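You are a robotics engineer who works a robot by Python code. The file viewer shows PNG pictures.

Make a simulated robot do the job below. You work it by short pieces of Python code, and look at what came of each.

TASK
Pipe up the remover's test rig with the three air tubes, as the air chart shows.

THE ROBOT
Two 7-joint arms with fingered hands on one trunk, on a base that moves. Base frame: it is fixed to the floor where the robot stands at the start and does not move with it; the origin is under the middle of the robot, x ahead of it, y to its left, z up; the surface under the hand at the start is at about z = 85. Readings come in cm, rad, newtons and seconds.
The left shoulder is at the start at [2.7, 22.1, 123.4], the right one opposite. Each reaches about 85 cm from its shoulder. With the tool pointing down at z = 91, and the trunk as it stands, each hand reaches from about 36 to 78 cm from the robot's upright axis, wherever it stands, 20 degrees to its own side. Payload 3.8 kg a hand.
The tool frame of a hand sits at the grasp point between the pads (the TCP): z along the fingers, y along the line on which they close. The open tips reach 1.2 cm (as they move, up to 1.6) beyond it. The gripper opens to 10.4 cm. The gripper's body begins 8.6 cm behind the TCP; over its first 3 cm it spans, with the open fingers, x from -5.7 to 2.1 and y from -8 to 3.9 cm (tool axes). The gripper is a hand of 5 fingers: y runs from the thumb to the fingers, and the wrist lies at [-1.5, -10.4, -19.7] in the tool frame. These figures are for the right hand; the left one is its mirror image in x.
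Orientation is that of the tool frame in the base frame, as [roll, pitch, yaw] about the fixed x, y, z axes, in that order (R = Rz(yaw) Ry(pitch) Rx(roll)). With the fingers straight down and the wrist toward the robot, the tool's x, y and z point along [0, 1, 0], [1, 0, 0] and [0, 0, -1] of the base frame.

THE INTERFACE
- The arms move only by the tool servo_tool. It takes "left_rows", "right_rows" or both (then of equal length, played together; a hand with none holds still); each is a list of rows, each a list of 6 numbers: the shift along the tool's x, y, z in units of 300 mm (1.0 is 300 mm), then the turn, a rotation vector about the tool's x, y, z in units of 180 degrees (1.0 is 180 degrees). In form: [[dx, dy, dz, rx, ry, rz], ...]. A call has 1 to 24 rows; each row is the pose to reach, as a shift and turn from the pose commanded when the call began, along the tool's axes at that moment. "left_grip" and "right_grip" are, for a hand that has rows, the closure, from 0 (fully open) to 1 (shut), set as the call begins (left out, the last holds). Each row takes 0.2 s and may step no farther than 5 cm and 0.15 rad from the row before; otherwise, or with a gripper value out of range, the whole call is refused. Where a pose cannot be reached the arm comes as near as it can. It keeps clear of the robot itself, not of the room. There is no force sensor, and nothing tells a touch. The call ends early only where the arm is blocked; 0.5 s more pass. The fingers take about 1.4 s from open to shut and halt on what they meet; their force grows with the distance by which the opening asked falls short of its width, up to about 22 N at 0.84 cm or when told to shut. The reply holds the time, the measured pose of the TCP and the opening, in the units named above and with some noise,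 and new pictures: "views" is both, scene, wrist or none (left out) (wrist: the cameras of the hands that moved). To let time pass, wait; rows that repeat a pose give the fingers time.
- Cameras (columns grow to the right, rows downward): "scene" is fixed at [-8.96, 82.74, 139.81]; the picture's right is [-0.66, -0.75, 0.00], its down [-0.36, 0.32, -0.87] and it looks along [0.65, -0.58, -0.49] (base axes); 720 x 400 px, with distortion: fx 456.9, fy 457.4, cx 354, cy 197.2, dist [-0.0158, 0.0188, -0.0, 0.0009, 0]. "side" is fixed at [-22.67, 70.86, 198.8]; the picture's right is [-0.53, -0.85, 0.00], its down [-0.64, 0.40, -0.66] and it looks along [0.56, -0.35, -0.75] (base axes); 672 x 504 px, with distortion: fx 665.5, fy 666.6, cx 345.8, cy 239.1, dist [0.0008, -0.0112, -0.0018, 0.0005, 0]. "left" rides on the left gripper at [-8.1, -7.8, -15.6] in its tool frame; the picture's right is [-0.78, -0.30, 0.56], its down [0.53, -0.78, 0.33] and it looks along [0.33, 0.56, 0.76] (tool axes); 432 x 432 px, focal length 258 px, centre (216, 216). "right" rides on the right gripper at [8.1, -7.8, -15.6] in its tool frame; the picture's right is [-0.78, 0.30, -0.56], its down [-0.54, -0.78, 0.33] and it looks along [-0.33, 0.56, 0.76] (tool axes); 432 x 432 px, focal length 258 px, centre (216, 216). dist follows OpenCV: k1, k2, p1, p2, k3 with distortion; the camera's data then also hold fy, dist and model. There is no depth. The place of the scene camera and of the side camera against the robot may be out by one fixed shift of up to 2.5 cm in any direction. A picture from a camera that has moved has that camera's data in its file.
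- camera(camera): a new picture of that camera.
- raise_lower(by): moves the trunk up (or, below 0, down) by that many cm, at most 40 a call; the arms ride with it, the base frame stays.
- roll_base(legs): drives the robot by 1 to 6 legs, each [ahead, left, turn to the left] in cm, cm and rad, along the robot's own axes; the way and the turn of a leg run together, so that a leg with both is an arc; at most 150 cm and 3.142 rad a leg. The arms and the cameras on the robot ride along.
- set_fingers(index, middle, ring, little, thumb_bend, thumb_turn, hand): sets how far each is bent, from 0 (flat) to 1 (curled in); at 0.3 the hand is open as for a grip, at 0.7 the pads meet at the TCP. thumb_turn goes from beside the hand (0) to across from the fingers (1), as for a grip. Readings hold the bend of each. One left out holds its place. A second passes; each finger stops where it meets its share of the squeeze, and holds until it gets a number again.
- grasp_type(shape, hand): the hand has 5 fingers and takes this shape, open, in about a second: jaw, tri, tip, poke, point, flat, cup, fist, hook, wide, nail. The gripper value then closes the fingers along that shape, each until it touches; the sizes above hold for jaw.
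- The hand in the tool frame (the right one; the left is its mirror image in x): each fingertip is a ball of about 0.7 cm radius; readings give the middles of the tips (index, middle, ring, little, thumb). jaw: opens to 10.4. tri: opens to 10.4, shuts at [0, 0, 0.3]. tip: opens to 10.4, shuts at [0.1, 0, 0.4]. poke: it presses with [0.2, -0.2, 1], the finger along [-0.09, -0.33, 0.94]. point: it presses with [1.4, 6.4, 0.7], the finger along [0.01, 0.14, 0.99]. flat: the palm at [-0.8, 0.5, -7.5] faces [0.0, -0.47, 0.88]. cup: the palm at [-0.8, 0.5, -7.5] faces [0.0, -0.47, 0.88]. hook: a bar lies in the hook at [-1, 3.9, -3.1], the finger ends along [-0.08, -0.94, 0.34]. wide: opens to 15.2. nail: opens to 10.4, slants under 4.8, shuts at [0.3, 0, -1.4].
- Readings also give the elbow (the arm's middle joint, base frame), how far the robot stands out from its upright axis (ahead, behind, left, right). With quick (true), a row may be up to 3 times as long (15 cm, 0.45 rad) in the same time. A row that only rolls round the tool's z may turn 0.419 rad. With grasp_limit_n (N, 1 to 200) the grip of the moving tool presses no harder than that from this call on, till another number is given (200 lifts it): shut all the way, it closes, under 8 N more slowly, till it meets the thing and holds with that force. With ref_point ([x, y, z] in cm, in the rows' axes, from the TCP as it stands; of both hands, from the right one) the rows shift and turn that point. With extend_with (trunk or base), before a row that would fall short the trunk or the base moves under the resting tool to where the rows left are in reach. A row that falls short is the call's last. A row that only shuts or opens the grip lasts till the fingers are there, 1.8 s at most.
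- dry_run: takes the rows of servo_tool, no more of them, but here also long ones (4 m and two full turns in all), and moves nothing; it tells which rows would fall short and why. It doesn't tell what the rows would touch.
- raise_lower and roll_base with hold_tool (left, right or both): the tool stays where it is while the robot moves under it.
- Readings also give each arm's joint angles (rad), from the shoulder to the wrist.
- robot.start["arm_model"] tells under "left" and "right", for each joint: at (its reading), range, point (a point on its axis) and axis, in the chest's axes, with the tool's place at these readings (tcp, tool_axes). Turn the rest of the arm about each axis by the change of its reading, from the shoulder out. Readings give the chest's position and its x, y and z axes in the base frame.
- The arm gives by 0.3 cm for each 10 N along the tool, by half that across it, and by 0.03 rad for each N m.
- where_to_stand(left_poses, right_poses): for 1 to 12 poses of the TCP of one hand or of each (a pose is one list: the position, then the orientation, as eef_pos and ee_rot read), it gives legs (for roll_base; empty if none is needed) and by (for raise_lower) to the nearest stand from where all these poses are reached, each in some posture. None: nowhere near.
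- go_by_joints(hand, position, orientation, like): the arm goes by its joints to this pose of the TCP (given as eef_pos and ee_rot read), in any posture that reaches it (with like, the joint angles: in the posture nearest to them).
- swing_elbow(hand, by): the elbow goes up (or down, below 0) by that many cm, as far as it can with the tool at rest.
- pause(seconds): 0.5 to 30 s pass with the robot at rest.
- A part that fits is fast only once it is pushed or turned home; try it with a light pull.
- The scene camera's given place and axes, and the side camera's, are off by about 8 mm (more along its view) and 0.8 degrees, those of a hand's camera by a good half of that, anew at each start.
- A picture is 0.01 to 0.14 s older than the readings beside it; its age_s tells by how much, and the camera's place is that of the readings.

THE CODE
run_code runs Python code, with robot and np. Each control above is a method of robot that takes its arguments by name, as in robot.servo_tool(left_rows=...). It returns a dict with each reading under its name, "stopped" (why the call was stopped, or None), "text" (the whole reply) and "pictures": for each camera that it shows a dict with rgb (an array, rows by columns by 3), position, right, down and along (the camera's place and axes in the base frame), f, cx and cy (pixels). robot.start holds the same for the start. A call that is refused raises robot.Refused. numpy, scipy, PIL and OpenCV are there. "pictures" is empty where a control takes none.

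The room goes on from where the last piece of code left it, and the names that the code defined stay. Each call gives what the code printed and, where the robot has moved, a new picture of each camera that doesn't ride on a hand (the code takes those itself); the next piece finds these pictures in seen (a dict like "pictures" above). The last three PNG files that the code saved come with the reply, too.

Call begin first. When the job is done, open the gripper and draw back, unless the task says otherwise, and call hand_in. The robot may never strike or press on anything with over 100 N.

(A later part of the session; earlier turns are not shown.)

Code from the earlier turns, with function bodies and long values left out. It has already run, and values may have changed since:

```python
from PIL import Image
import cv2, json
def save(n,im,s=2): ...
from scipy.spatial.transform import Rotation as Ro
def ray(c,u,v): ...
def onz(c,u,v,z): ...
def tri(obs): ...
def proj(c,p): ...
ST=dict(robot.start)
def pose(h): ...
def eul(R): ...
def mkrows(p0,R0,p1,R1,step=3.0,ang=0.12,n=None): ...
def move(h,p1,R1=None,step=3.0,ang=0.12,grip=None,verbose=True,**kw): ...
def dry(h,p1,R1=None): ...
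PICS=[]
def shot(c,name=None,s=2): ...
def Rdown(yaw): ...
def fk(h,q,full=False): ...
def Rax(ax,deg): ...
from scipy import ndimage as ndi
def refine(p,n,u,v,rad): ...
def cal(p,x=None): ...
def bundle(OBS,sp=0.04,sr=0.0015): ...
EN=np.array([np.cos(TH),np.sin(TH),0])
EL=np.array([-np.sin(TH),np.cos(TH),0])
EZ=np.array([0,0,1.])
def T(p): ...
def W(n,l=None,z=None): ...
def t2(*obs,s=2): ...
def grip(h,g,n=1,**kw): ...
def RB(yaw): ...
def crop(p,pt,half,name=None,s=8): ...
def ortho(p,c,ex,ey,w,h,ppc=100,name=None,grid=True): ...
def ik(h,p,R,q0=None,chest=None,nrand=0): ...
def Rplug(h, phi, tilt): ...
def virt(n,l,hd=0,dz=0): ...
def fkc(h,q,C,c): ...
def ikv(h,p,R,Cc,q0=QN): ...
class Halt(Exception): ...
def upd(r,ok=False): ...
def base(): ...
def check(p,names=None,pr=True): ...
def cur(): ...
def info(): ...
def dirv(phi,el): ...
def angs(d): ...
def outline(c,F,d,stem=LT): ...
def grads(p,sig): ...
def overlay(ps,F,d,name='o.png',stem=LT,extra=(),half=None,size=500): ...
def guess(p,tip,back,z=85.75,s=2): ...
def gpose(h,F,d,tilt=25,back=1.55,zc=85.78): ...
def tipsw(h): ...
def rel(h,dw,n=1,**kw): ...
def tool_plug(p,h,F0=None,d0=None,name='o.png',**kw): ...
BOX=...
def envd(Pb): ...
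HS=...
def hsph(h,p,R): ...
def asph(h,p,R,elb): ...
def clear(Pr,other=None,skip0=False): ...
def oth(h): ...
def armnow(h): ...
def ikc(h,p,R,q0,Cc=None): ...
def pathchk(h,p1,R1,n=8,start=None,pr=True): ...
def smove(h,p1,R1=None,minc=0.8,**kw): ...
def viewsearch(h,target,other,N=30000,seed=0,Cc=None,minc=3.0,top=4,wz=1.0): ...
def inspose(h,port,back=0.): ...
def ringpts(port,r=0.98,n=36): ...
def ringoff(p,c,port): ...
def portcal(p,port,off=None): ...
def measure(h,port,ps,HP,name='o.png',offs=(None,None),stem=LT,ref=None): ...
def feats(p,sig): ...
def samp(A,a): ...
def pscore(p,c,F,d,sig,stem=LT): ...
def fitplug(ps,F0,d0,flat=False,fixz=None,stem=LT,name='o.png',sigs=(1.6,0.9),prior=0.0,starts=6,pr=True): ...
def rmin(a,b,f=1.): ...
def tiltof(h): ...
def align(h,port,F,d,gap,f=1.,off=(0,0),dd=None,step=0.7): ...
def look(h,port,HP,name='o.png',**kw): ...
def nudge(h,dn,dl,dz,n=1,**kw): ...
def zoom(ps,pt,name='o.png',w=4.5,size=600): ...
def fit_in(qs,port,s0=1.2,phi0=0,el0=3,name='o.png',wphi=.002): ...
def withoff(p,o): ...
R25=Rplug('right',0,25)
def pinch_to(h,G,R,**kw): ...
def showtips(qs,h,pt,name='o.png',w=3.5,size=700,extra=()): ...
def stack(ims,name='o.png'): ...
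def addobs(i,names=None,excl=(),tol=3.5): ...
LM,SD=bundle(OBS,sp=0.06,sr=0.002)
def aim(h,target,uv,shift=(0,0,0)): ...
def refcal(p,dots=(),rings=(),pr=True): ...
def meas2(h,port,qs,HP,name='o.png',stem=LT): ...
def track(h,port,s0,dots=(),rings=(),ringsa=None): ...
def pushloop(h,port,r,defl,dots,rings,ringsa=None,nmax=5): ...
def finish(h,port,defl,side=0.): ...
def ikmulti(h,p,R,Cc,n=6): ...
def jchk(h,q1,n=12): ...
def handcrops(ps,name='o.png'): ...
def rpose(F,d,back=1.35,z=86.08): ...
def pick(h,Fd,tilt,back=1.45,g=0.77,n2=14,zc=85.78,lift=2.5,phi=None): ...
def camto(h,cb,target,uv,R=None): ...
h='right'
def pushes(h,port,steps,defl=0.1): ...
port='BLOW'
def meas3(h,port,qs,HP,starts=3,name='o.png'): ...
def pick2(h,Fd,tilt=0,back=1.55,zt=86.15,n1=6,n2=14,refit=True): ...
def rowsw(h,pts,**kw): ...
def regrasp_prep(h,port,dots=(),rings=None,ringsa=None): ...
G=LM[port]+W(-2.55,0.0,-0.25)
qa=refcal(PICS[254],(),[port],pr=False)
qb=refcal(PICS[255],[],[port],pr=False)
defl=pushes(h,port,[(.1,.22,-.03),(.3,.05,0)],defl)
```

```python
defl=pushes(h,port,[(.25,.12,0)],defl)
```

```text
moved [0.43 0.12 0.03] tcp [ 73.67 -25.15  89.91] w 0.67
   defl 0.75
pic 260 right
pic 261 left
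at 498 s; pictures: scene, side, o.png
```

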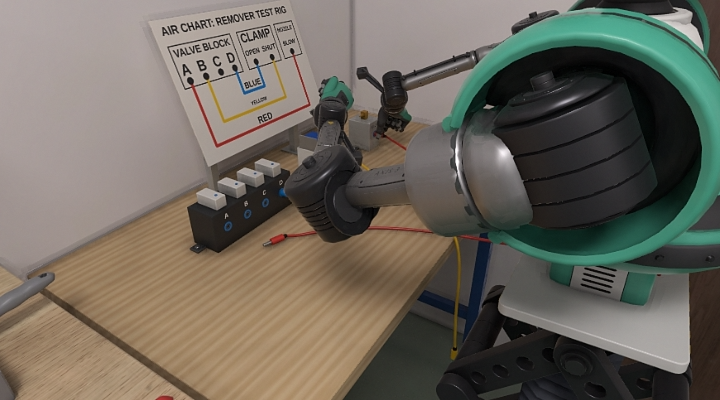

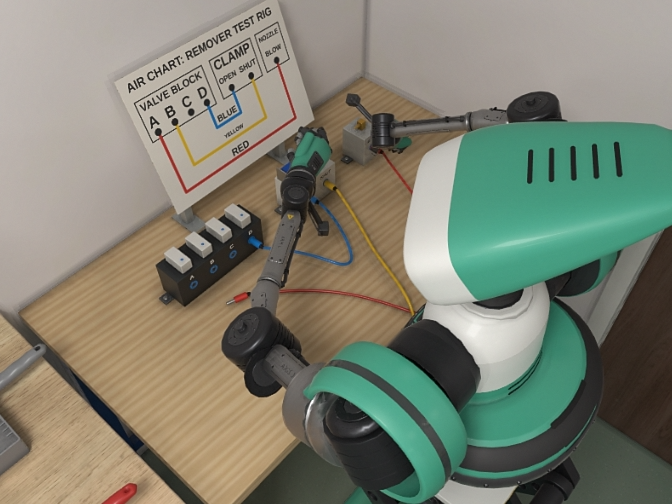

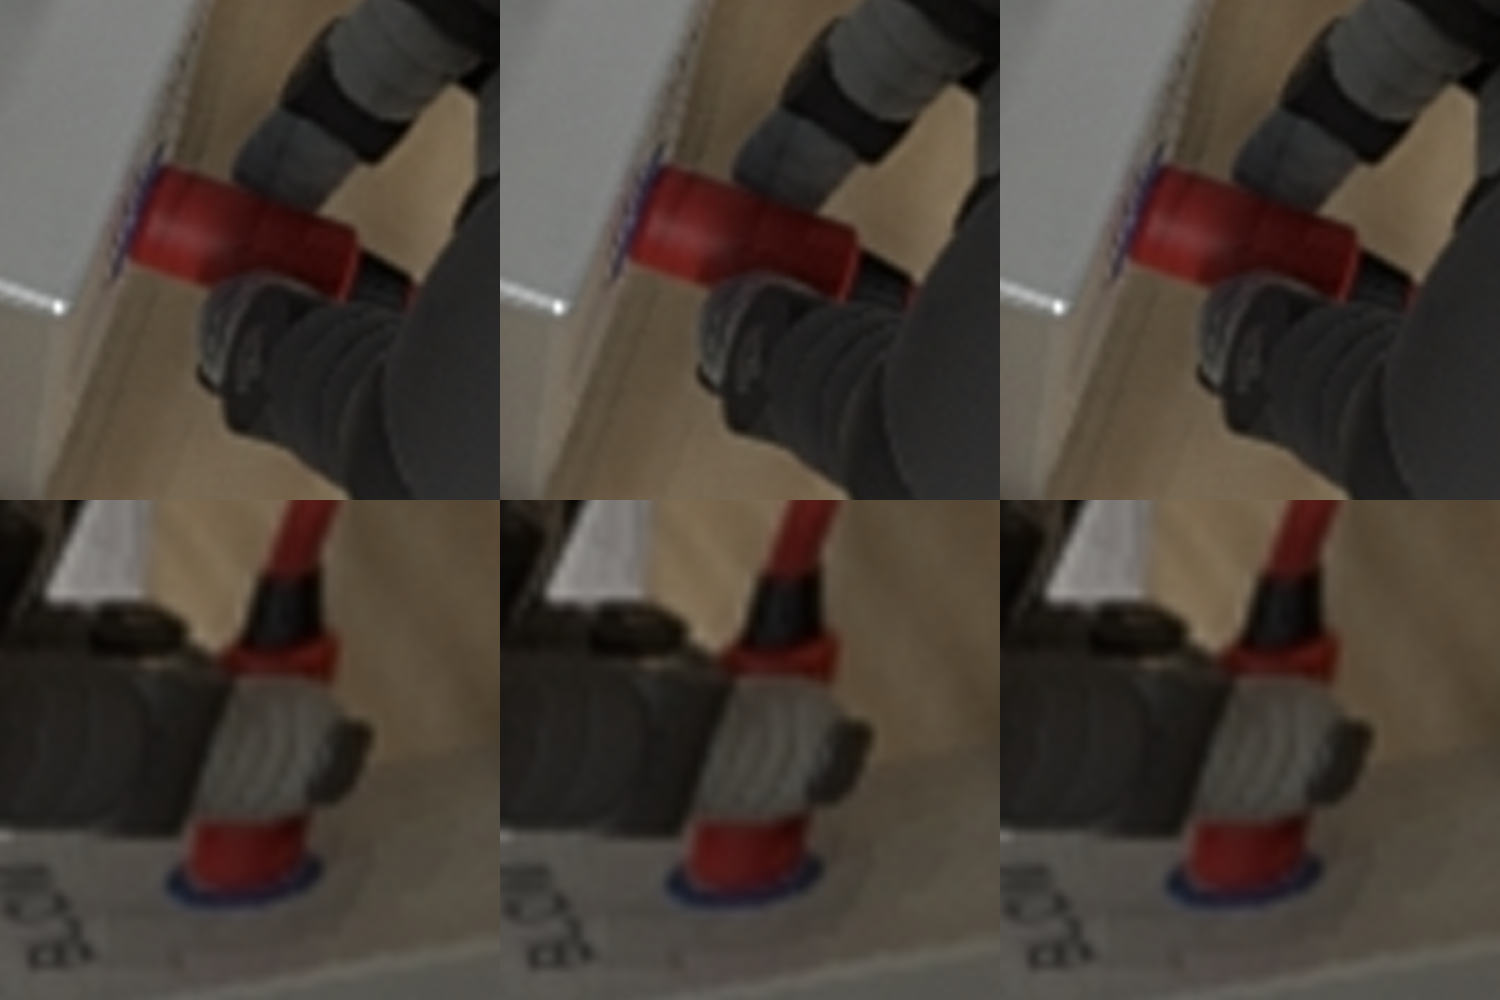

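```python
a,b=finish(h,port,0.72,-0.25)
```

```text
moved [-0.11 -0.01  0.01] tcp [ 73.57 -25.16  89.92] w 0.67
right w 0.73 bend [0.65, 1.0, 1.0, 1.0, 0.67, 1.0]
moved [-0.2   0.15 -0.08] tcp [ 73.37 -24.99  89.86] w 0.97
pic 262 right
right w 2.53 bend [0.61, 0.94, 0.96, 0.97, 0.61, 1.0]
moved [-1.9  -0.    3.19] tcp [ 71.27 -25.03  93.01] w 2.58
pic 263 right
pic 264 left
at 504 s; pictures: scene, side, o.png
```

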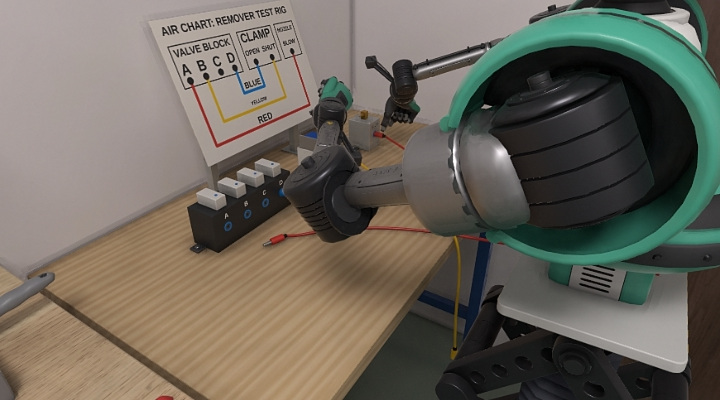

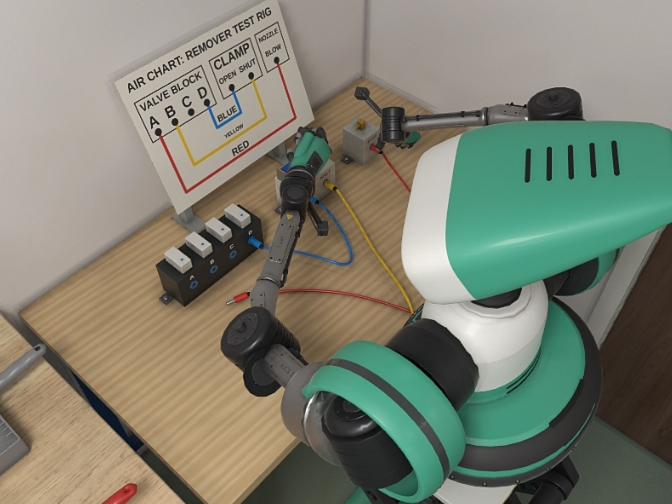

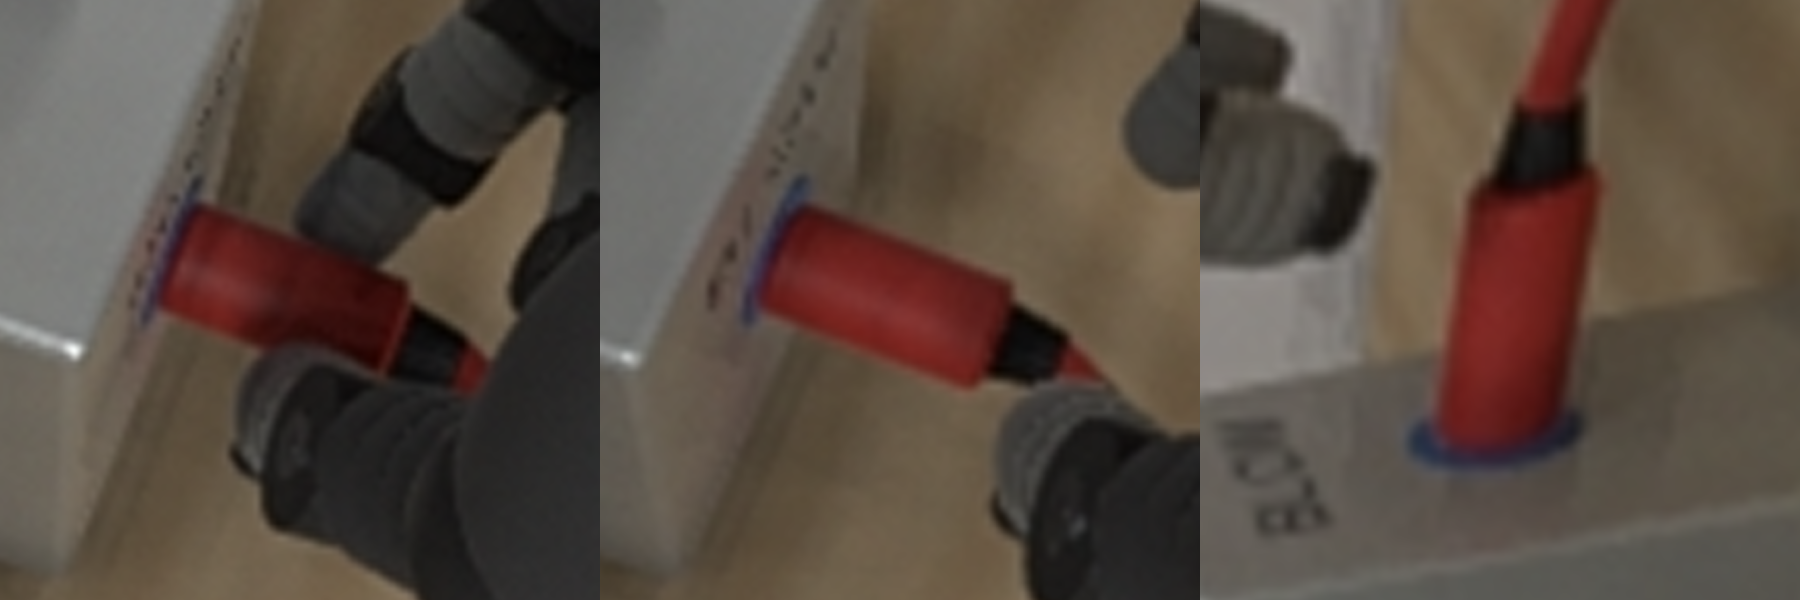

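```python
print(HS);print(base());print(ST.keys())
for k in ST:
    if 'stand' in k or 'out' in k: print(k,ST[k])
print(T(pose('left')[0]),[T(pose('left')[1][:,i]) for i in range(3)])
save('a.png',seen['scene']['rgb'],2.5)
```

```text
[[  0.    0.   -1.2   2.3]
 [ -1.7   0.   -6.5   4.4]
 [ -1.5  -2.  -10.    4.5]
 [ -1.5  -6.  -14.    4.5]
 [ -1.5 -10.4 -19.7   6. ]
 [  8.3  -8.3 -16.3   3. ]
 [  4.   -7.5 -15.5   2. ]]
[15.4  23.69  0.61]
dict_keys(['stopped', 'text', 'time', 'left_eef_pos', 'left_ee_rot', 'left_grip_width', 'left_shape', 'left_bend', 'left_fingertips', 'left_joint angles', 'left_elbow', 'right_eef_pos', 'right_ee_rot', 'right_grip_width', 'right_shape', 'right_bend', 'right_fingertips', 'right_joint angles', 'right_elbow', 'trunk travel left (down, up)', 'robot x, y, heading', 'stands out', 'chest position', 'chest axes', 'pictures', 'arm_model', 'taken', "left joints allow a turn about the tool's z of", "right joints allow a turn about the tool's z of", 'stopped in row 8 (right hand)', 'stopped in leg 1', 'right hand out of reach, approached as far as the arm can'])
stands out [63.6, 36.6, 31.6, 54.2]
left joints allow a turn about the tool's z of [1.396, -0.175]
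right joints allow a turn about the tool's z of [1.571, -3.491]
right hand out of reach, approached as far as the arm can row 1
[ 77.09  -2.22 103.93] [array([0.42, 0.26, 0.87]), array([-0.21, -0.9 ,  0.37]), array([ 0.88, -0.34, -0.32])]
at 504 s; pictures: a.png
```

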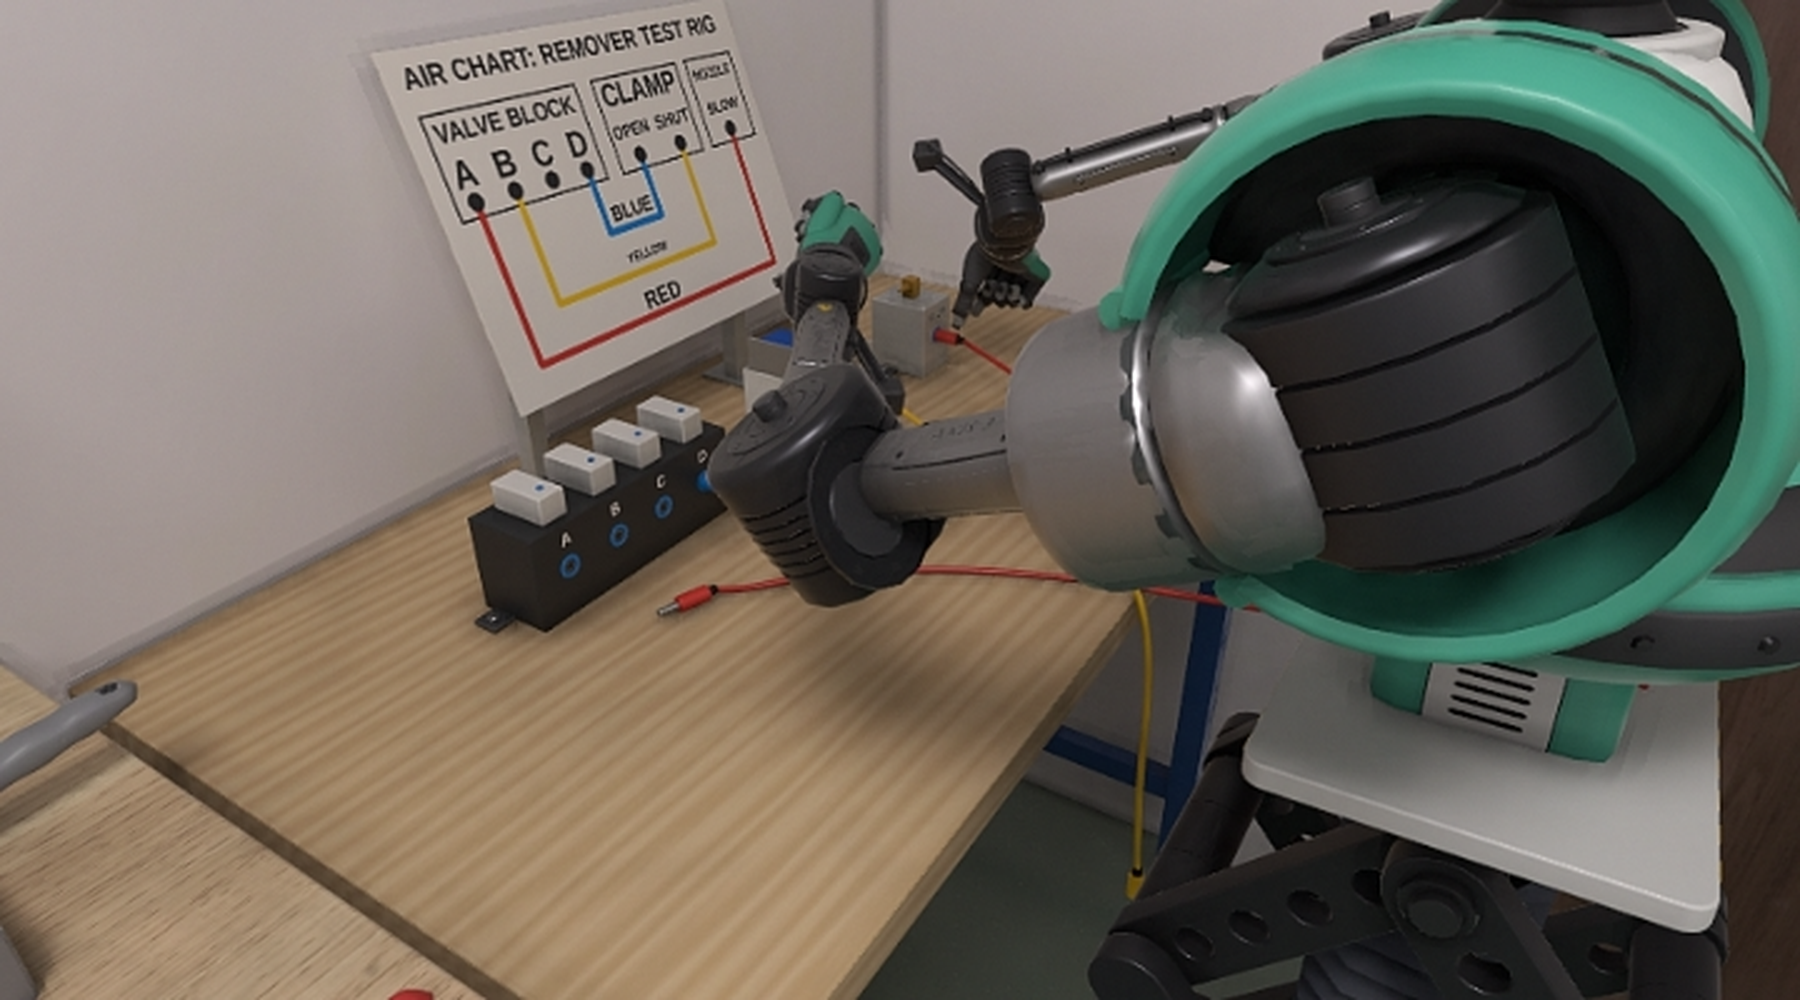

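```python
pl,Rl=pose('left')
smove('left',pl+W(-4,38,3),Rl,step=3)
nudge(h,-3,0,5,n=3)
smove(h,W(52,-8,106),Rplug(h,-55,15),step=3)
a=shot(h,'a.png')
```

```text
path left clear 6.3 nbitems:12 @4 ik 0.00 q [ 0.77  1.02 -0.92  1.81 -0.47  0.31  0.56] elbow [ 30.62  69.8  112.45]
left at [ 59.83  55.15 106.9 ] err [-0.13  0.13 -0.03] rot err 0.004 w 3.17 q [ 0.75  1.02 -0.89  1.81 -0.52  0.32  0.59]
   tcp [ 73.    35.94 106.9 ] elbow [ 30.62  69.88 112.32]
moved [-2.82  0.16  5.13] tcp [ 68.6  -24.93  98.02] w 2.58
path right clear 10.1 nozzle:0 @2 ik 9.62 q [ 2.42  0.74 -2.56  1.71  1.96 -1.83  3.  ] elbow [ 35.88 -16.5  138.56]
Traceback (most recent call last):
  File "code128", line 4, in <module>
    smove(h,W(52,-8,106),Rplug(h,-55,15),step=3)
    ~~~~~^^^^^^^^^^^^^^^^^^^^^^^^^^^^^^^^^^^^^^^
  File "code27", line 50, in smove
    if c<minc or e>1.0:raise Halt('unsafe path')
                       ^^^^^^^^^^^^^^^^^^^^^^^^^
Halt: unsafe path
at 508 s; pictures: scene, side
```

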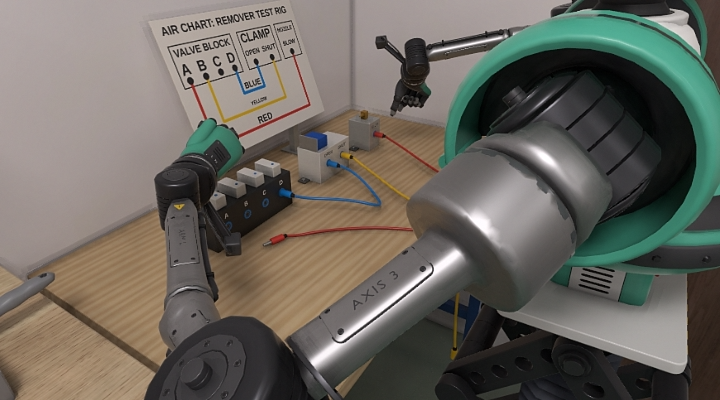

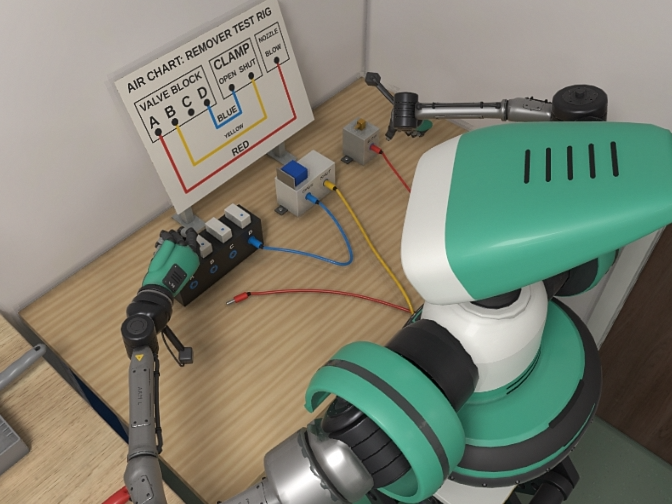

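```python
def findview(h,target,cbs,N=300,seed=0,minc=4):
    rng=np.random.default_rng(seed);out=[];p0,R0=pose(h);q0=np.array(ST[h+'_joint angles']);sg=1 if h=='left' else -1
    for k in range(N):
        cb=np.array(cbs[0])+rng.uniform(-1,1,3)*cbs[1];uv=(216+sg*rng.uniform(0,130),rng.uniform(70,150))
        Rr=Ro.from_rotvec(rng.normal(size=3)*.4).as_matrix()@R0
        p,R=camto(h,cb,target,uv,Rr)
        if clear(hsph(h,p,R),armnow(oth(h)))[0]<minc:continue
        out.append((np.linalg.norm(Ro.from_matrix(R0.T@R).as_rotvec()),p,R,cb))
    out.sort(key=lambda x:x[0]);res=[]
    for ang,p,R,cb in out[:40]:
        c,e=pathchk(h,p,R,pr=False)
        if c>minc and e<.1:
            print('ang %.2f'%ang,'cam',cb,'tcp',T(p),end=' ');pathchk(h,p,R);res.append((p,R))
            if len(res)>=3:break
    return res
V=findview('left',W(28,0,82),((56,26,104),np.array([5,6,5])))
```

```text
ang 1.08 cam [ 52.38  29.7  102.32] tcp [54.26 11.36 96.6 ] path left clear 9.2 nbitems:10 @1 ik 0.00 q [ 1.31  0.46 -1.55  1.63 -0.96  0.85  1.16] elbow [ 44.01  56.59 115.58]
ang 1.11 cam [ 52.15  28.75 108.27] tcp [ 51.51   9.53 106.72] path left clear 9.3 nbitems:10 @1 ik 0.00 q [ 1.33  0.51 -1.4   1.81 -0.92  0.87  0.99] elbow [ 43.75  58.03 116.74]
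ang 1.11 cam [53.49 30.89 99.08] tcp [56.43 13.12 92.19] path left clear 7.4 nbitems:12 @7 ik 0.00 q [ 1.19  0.41 -1.53  1.37 -0.73  0.94  1.23] elbow [ 43.28  55.28 112.45]
at 508 s; pictures: none, as the robot has not moved
```

```python
smove('left',*V[0],step=3)
b=shot('left','b.png');a=shot('right','a.png')
```

```text
path left clear 9.2 nbitems:10 @1 ik 0.00 q [ 1.31  0.46 -1.55  1.63 -0.96  0.85  1.16] elbow [ 44.01  56.59 115.58]
left at [48.59 26.05 96.51] err [-0.22 -0.22 -0.09] rot err 0.003 w 3.17 q [ 1.29  0.47 -1.53  1.64 -0.99  0.85  1.18]
   tcp [53.98 11.21 96.51] elbow [ 43.71  56.73 115.01]
pic 265 left
pic 266 right
at 511 s; pictures: scene, side, b.png, a.png
```

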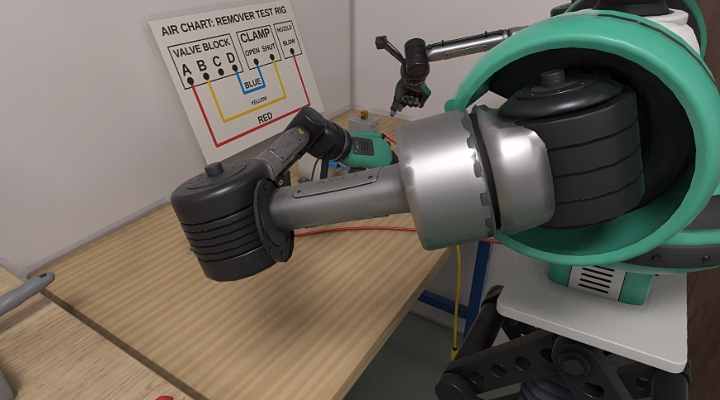

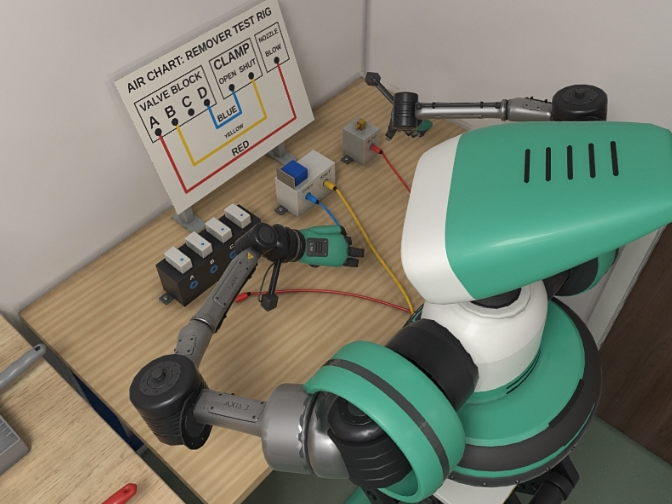

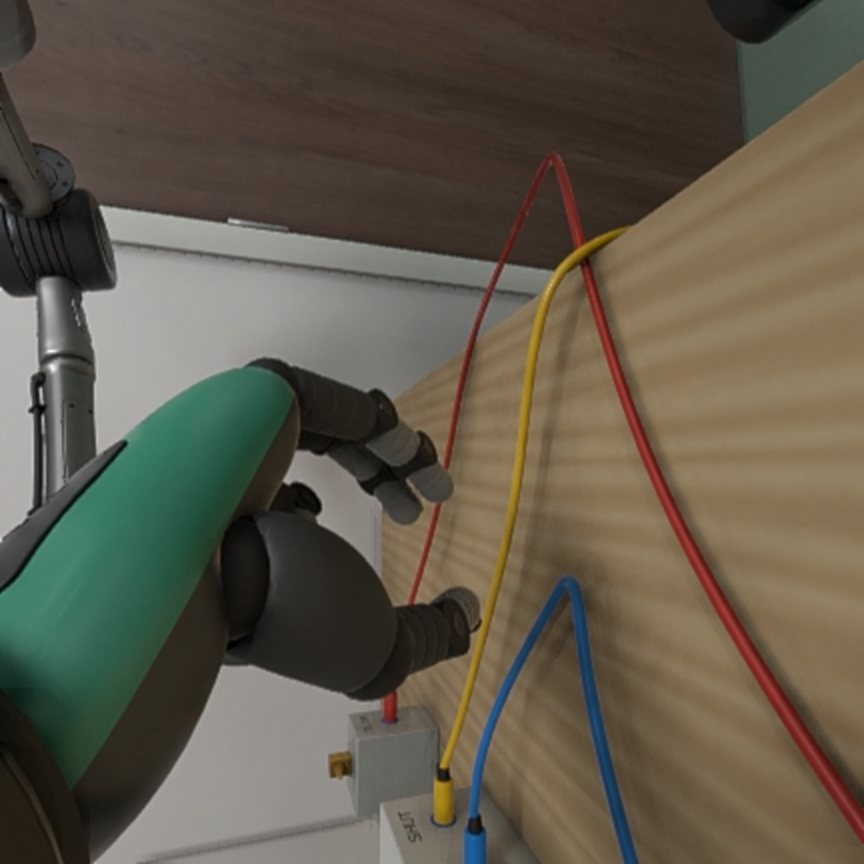

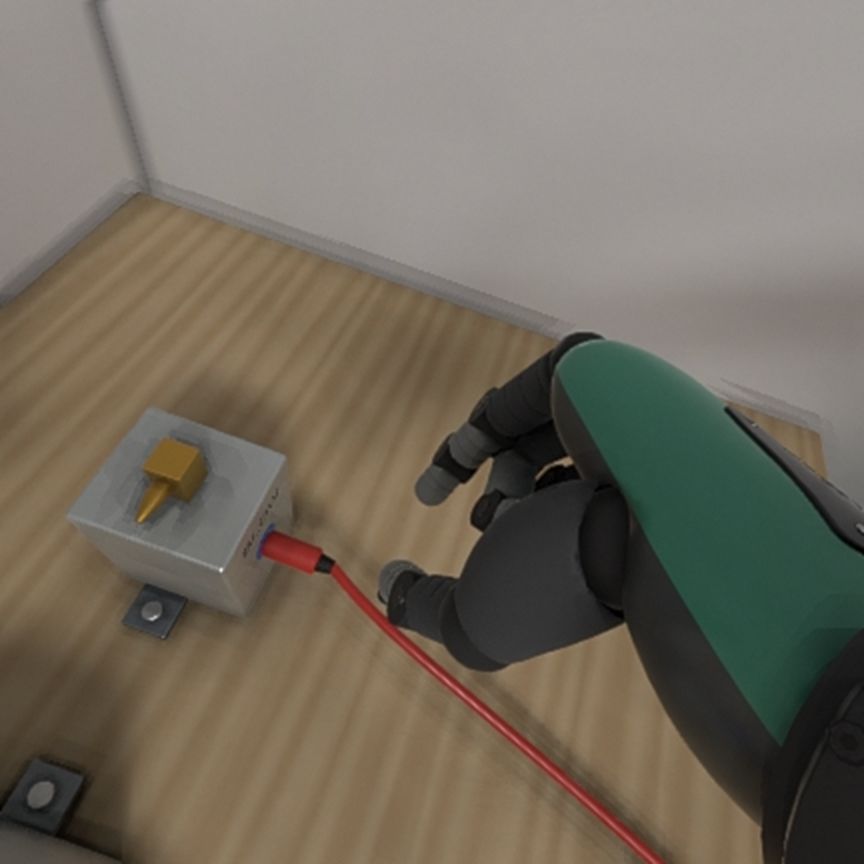

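```python
pl,Rl=pose('left')
smove('left',*camto('left',(52,48,104),W(52,0,87),(300,130),Rl),step=3)
upd(robot.grasp_type(shape='tri',hand=h));grip(h,0.68)
smove(h,W(60,-4,97),Rplug(h,-22,5),step=3)
a=shot(h,'a.png');b2=shot('left','b.png')
def ymask(p,col='yellow'):
    im=p['rgb'].astype(float);hsv=cv2.cvtColor(p['rgb'],cv2.COLOR_RGB2HSV).astype(float)
    if col=='yellow':return (hsv[...,0]>17)&(hsv[...,0]<32)&(hsv[...,1]>165)
    if col=='red':return ((hsv[...,0]<6)|(hsv[...,0]>172))&(hsv[...,1]>140)
    return (hsv[...,0]>95)&(hsv[...,0]<115)&(hsv[...,1]>140)
def tube_n(ps,ns,lr,col='yellow',zr=(85.3,93)):
    Ds=[ndi.gaussian_filter(ndi.distance_transform_edt(~ymask(p,col))-ndi.distance_transform_edt(ymask(p,col)),.7) for p in ps];cs=[cal(p) for p in ps];out=[]
    L,Z=np.meshgrid(np.arange(*lr,.05),np.arange(*zr,.05))
    for n in ns:
        Q=n*EN+L.reshape(-1,1)*EL+Z.reshape(-1,1)*EZ;s=0
        for D_,c in zip(Ds,cs):s=s+ndi.map_coordinates(D_,proj(c,Q)[::-1],order=1,cval=50)
        i=s.argmin();out.append((n,L.ravel()[i],Z.ravel()[i],s[i]));print('n %.0f l %.2f z %.2f  s %.1f'%out[-1])
    return np.array(out)
YT=tube_n([a,PICS[265],b2],range(70,38,-3),(-12,12))
```

```text
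path left clear 8.9 nbitems:12 @2 ik 0.00 q [ 1.06  1.12 -1.21  1.91 -0.66  0.74  0.81] elbow [ 31.35  71.17 116.74]
left at [ 50.31  47.5  104.1 ] err [0.24 0.22 0.04] rot err 0.007 w 3.17 q [ 1.05  1.11 -1.2   1.9  -0.68  0.75  0.82]
   tcp [ 61.71  31.3  104.1 ] elbow [ 31.38  71.44 116.55]
right w 3.24 bend [0.58, 0.59, 0.95, 0.96, 0.58, 1.0]
path right clear 7.7 nozzle:0 @2 ik 0.00 q [ 1.58  0.84 -1.73  1.78  1.27 -2.    2.91] elbow [ 39.94 -17.74 122.63]
right at [58.49 13.08 97.2 ] err [-0.18 -0.08  0.2 ] rot err 0.006 w 3.26 q [ 1.55  0.84 -1.71  1.78  1.25 -2.02  2.91]
   tcp [59.8  -4.03 97.2 ] elbow [ 39.88 -17.7  122.36]
pic 267 right
pic 268 left
n 70 l -7.75 z 88.80  s -3.7
n 67 l -6.75 z 88.25  s -3.6
n 64 l -5.50 z 87.95  s -4.6
n 61 l -4.30 z 87.65  s -3.1
n 58 l -2.90 z 87.50  s -2.9
n 55 l -2.80 z 86.65  s 15.7
n 52 l 1.20 z 88.00  s 18.6
n 49 l 0.90 z 87.45  s -2.1
n 46 l 2.05 z 87.50  s -2.6
n 43 l 3.40 z 87.55  s -3.3
n 40 l 5.20 z 87.05  s -3.4
at 518 s; pictures: scene, side, a.png, b.png
```

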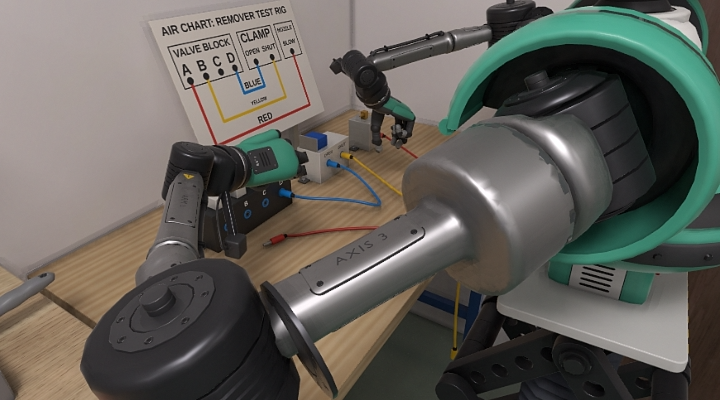

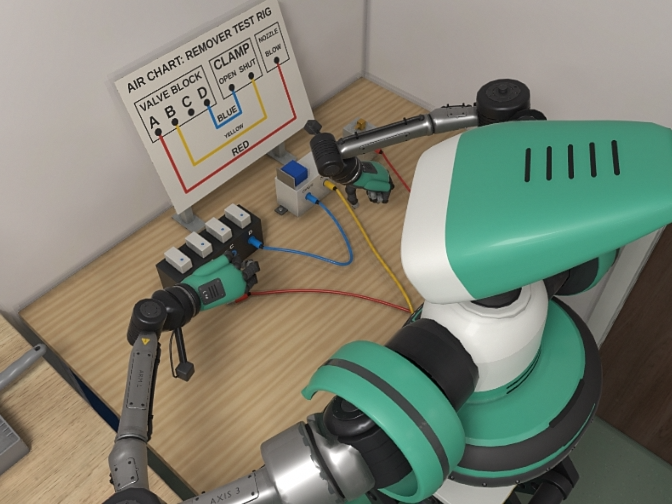

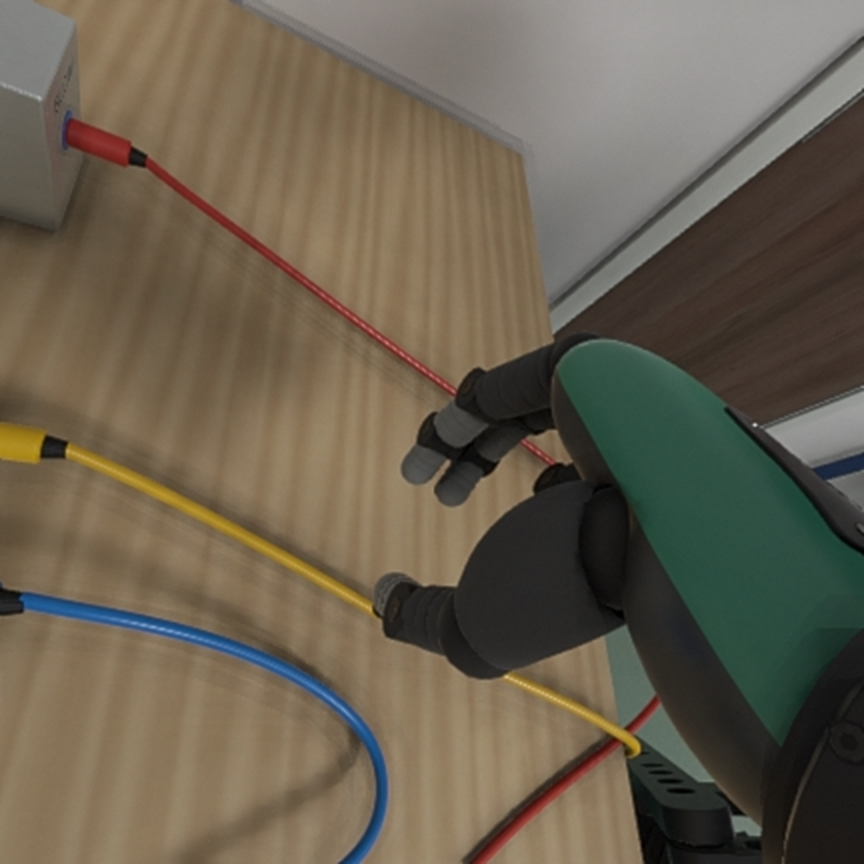

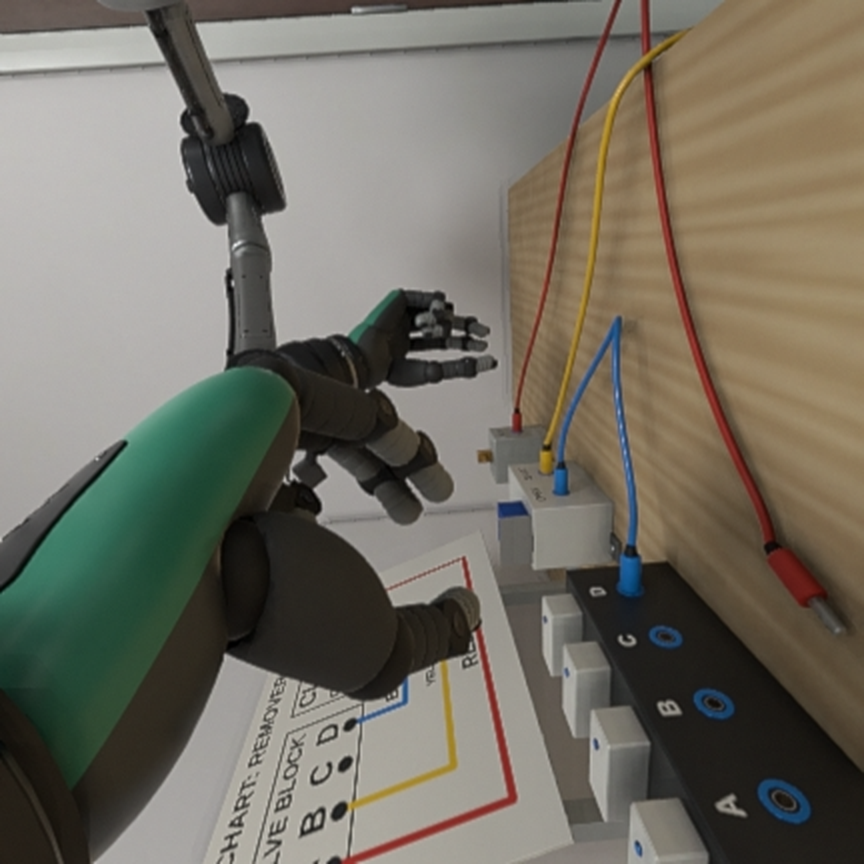

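```python
print(BOX)
sc=dict(seen['scene']);sc['cam']='scene';c=cal(sc)
for uv in [(454,347),(458,290)]:
    for z in (55,60,65,70):print(uv,z,T(onz(c,*uv,z)))
sd=dict(seen['side']);sd['cam']='side';cs=cal(sd)
for uv in [(0,312),(60,385),(120,450),(165,500)]:print(uv,T(onz(cs,*uv,90)))
print([ (i,p['cam']) for i,p in enumerate(PICS[:30])])
save('a.png',robot.start['pictures']['scene']['rgb'],2);save('b.png',robot.start['pictures']['side']['rgb'],2)
```

```text
{'table': ([38, -51, 70], [99, 59, 85.2]), 'valve': ([75.4, 12, 85], [82.5, 35.2, 96.2]), 'clamp': ([75.4, -12, 85], [82.5, 1.2, 97]), 'nozzle': ([75.4, -28.3, 85], [82, -22.3, 96.5]), 'back': ([100.5, -200, 0], [200, 200, 300]), 'wall': ([-100, -200, 0], [200, -53, 300]), 'nb': ([36, 61, 0], [101, 200, 92]), 'nbitems': ([45, 64, 0], [101, 200, 100])}
(454, 347) 55 [35.19  5.29 55.  ]
(454, 347) 60 [33.92  9.88 60.  ]
(454, 347) 65 [32.65 14.47 65.  ]
(454, 347) 70 [31.38 19.06 70.  ]
(458, 290) 55 [ 41.8  -14.15  55.  ]
(458, 290) 60 [40.13 -8.4  60.  ]
(458, 290) 65 [38.46 -2.64 65.  ]
(458, 290) 70 [36.8   3.11 70.  ]
(0, 312) [97.98 61.68 90.  ]
(60, 385) [75.33 62.97 90.  ]
(120, 450) [57.16 63.25 90.  ]
(165, 500) [44.87 63.57 90.  ]
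[(0, 'scene'), (1, 'side'), (2, 'left'), (3, 'right'), (4, 'left'), (5, 'left'), (6, 'left'), (7, 'left'), (8, 'left'), (9, 'left'), (10, 'left'), (11, 'left'), (12, 'left'), (13, 'left'), (14, 'left'), (15, 'right'), (16, 'right'), (17, 'right'), (18, 'right'), (19, 'left'), (20, 'left'), (21, 'left'), (22, 'left'), (23, 'left'), (24, 'scene'), (25, 'side'), (26, 'left'), (27, 'right'), (28, 'left'), (29, 'right')]
at 518 s; pictures: a.png, b.png
```

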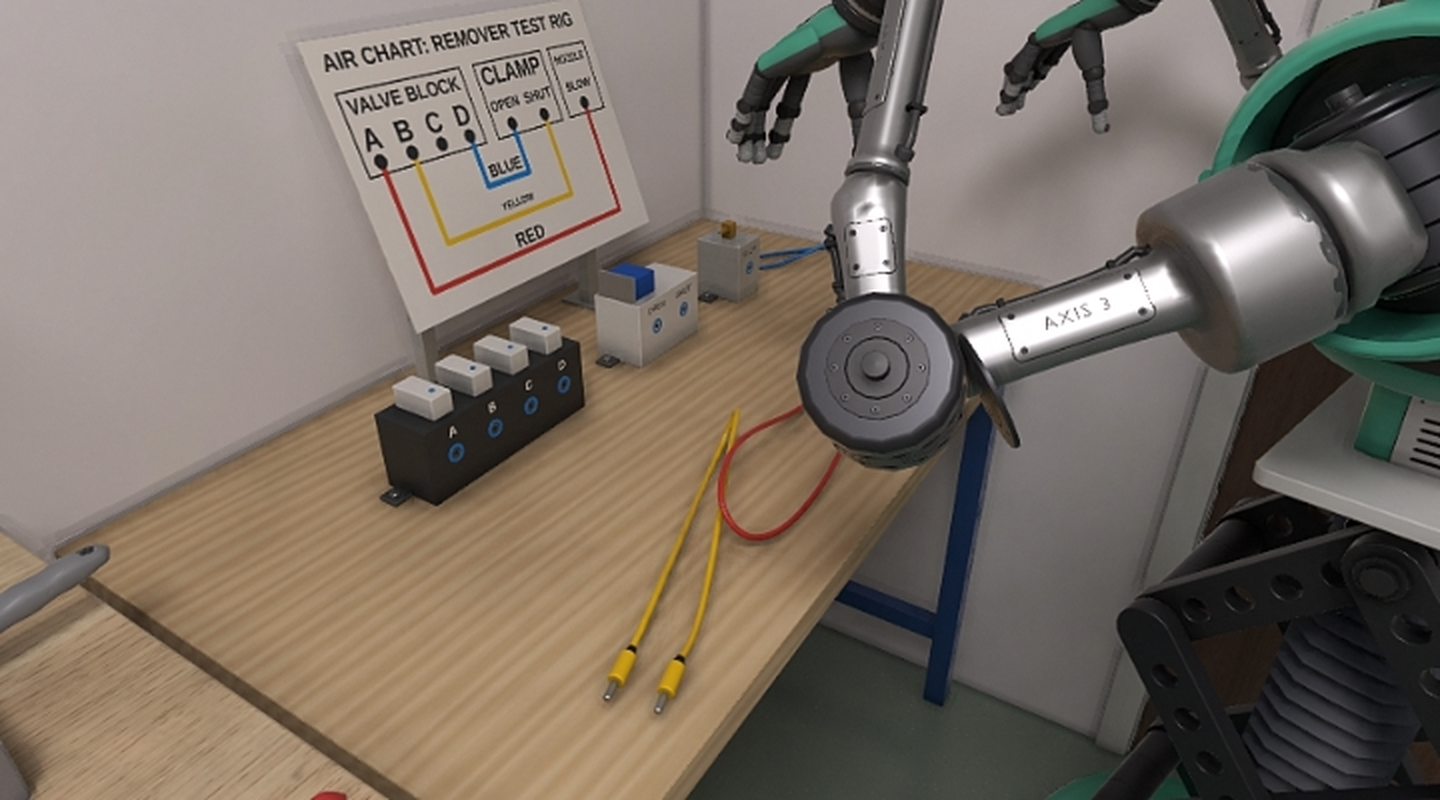

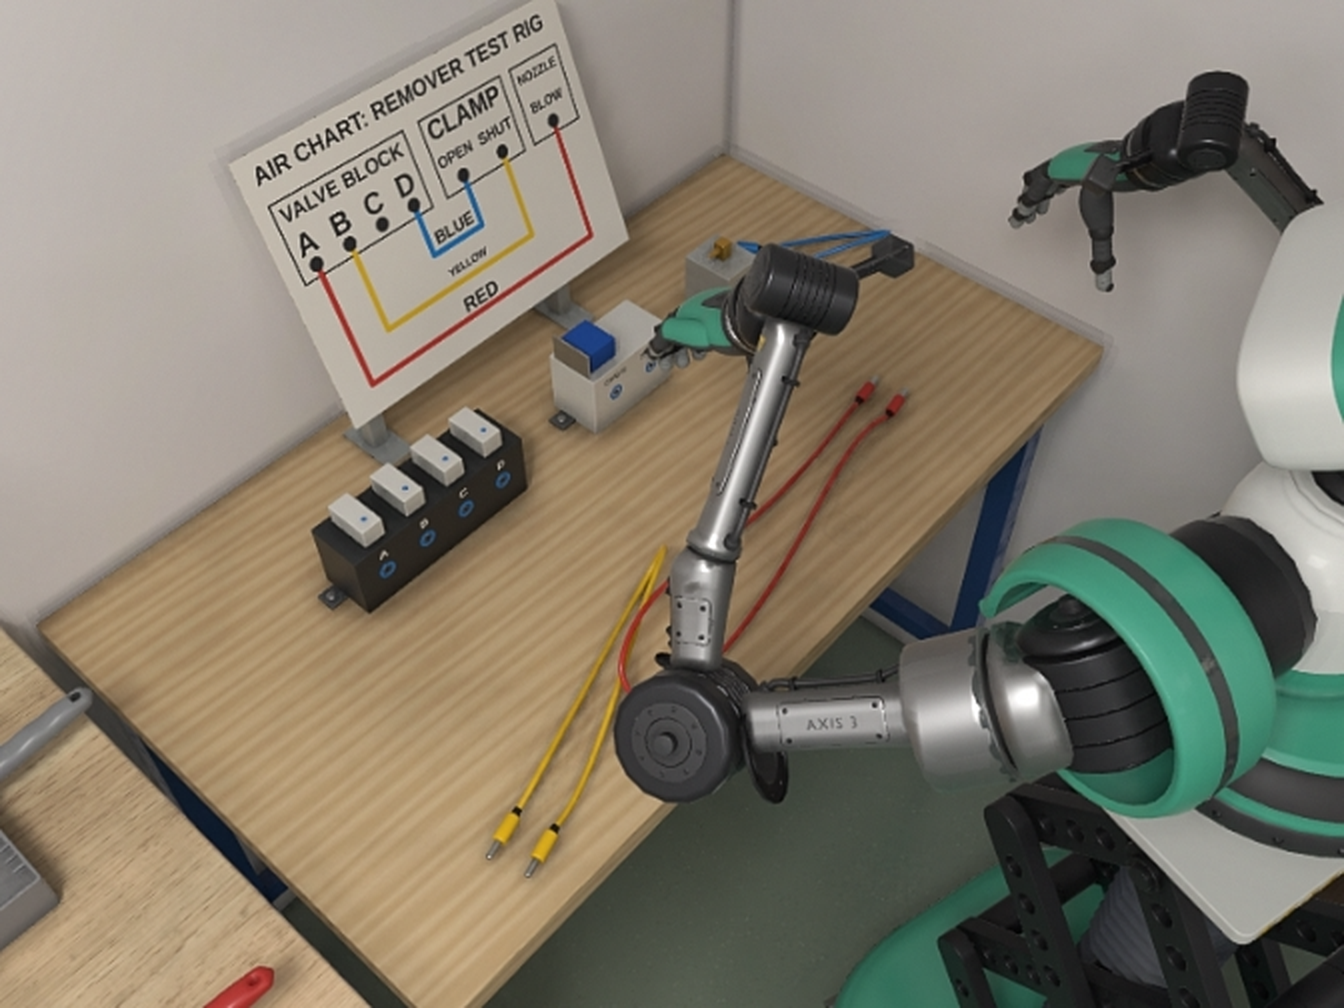

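```python
print('right leg foot',[T(onz(c,u/2,v/2,0)) for u,v in[(925,700),(943,706),(950,680)]])
for z in(15,22,30):print(z,'base outline (base frame at start)',[onz(cs,u/2,v/2,z)[:2] for u,v in[(838,1005),(850,970),(890,935),(990,872)]])
for z in(70,75):print(z,'plate',[onz(cs,u/2,v/2,z)[:2] for u,v in[(1240,940),(1110,815)]])
print(robot.start['stands out'],robot.start['text'][:1500])
```

```text
right leg foot [array([ 45.83, -45.52,   0.  ]), array([ 42.39, -45.97,   0.  ]), array([ 43.49, -52.99,   0.  ])]
15 base outline (base frame at start) [array([20.9 , 17.42]), array([23.87, 13.14]), array([24.84,  5.37]), array([ 24.48, -12.79])]
22 base outline (base frame at start) [array([19.23, 19.47]), array([22.08, 15.36]), array([23.01,  7.89]), array([22.67, -9.58])]
30 base outline (base frame at start) [array([17.31, 21.81]), array([20.04, 17.89]), array([20.92, 10.76]), array([20.6 , -5.91])]
70 plate [array([-8.39, -3.76]), array([ 8.33, -2.46])]
75 plate [array([-8.95, -0.83]), array([7.11, 0.41])]
[52.0, 31.6, 50.6, 46.4] time: 0.0
left_eef_pos: [43.39, 24.07, 116.84]
left_ee_rot: [-3.142, 0.001, 1.57]
left_grip_width: 10.38
left_shape: jaw
left_bend: [0.3, 0.3, 0.3, 0.3, 0.3, 0.97]
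left_fingertips: [[-0.59, 5.83, 0.36], [1.17, 5.88, 0.31], [2.86, 5.92, 0.0], [4.35, 5.67, -1.86], [0.02, -5.84, 0.19]]
left_joint angles: [0.895, 0.805, -0.239, 2.215, 0.939, -2.005, 0.672]
left_elbow: [20.05, 42.47, 111.51]
right_eef_pos: [44.34, -15.78, 114.99]
right_ee_rot: [-3.141, 0.0, 1.569]
right_grip_width: 10.4
right_shape: jaw
right_bend: [0.3, 0.3, 0.3, 0.3, 0.3, 0.97]
right_fingertips: [[0.56, 5.82, 0.25], [-1.11, 5.97, 0.33], [-2.85, 5.98, -0.01], [-4.36, 5.72, -1.91], [0.0, -5.9, 0.13]]
right_joint angles: [1.026, 0.661, -0.529, 2.201, 0.82, -2.009, 0.857]
right_elbow: [23.91, -39.04, 112.04]
trunk travel left (down, up): [-30.8, 14.9]
robot x, y, heading: [-0.07, 0.28, 0.002]
stands out: [52.0, 31.6, 50.6, 46.4]
chest position: [-1.2, 0.05, 123.57]
chest axes: [[0.9982, 0.0, -0.06], [0.0, 1.0, 0.0], [0.06, 0.0, 0.9982]]
at 518 s; pictures: none, as the robot has not moved
```

```python
tgt=W(35,90,110);L_=[]
for i,p in enumerate(PICS):
    if p['cam'] in('left','right'):
        v=tgt-p['position'];L_.append((v@p['along']/np.linalg.norm(v),i))
L_.sort(reverse=True);print(L_[:12])
ids=[i for _,i in L_[:6]]
Image.fromarray(np.vstack([np.hstack([PICS[i]['rgb'] for i in ids[j:j+3]]) for j in(0,3)])).resize((1728,1152)).save('a.png')
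```

```text
[(np.float64(0.5537812556884474), 12), (np.float64(0.462267026321676), 6), (np.float64(0.44121621314228315), 148), (np.float64(0.3915895854310005), 26), (np.float64(0.3608653003335726), 147), (np.float64(0.35934162210689996), 21), (np.float64(0.35934162210689996), 20), (np.float64(0.35934162210689996), 19), (np.float64(0.3579196296469464), 14), (np.float64(0.33476621966723646), 28), (np.float64(0.32962988598496507), 13), (np.float64(0.3251105144908174), 2)]
at 518 s; pictures: a.png
```

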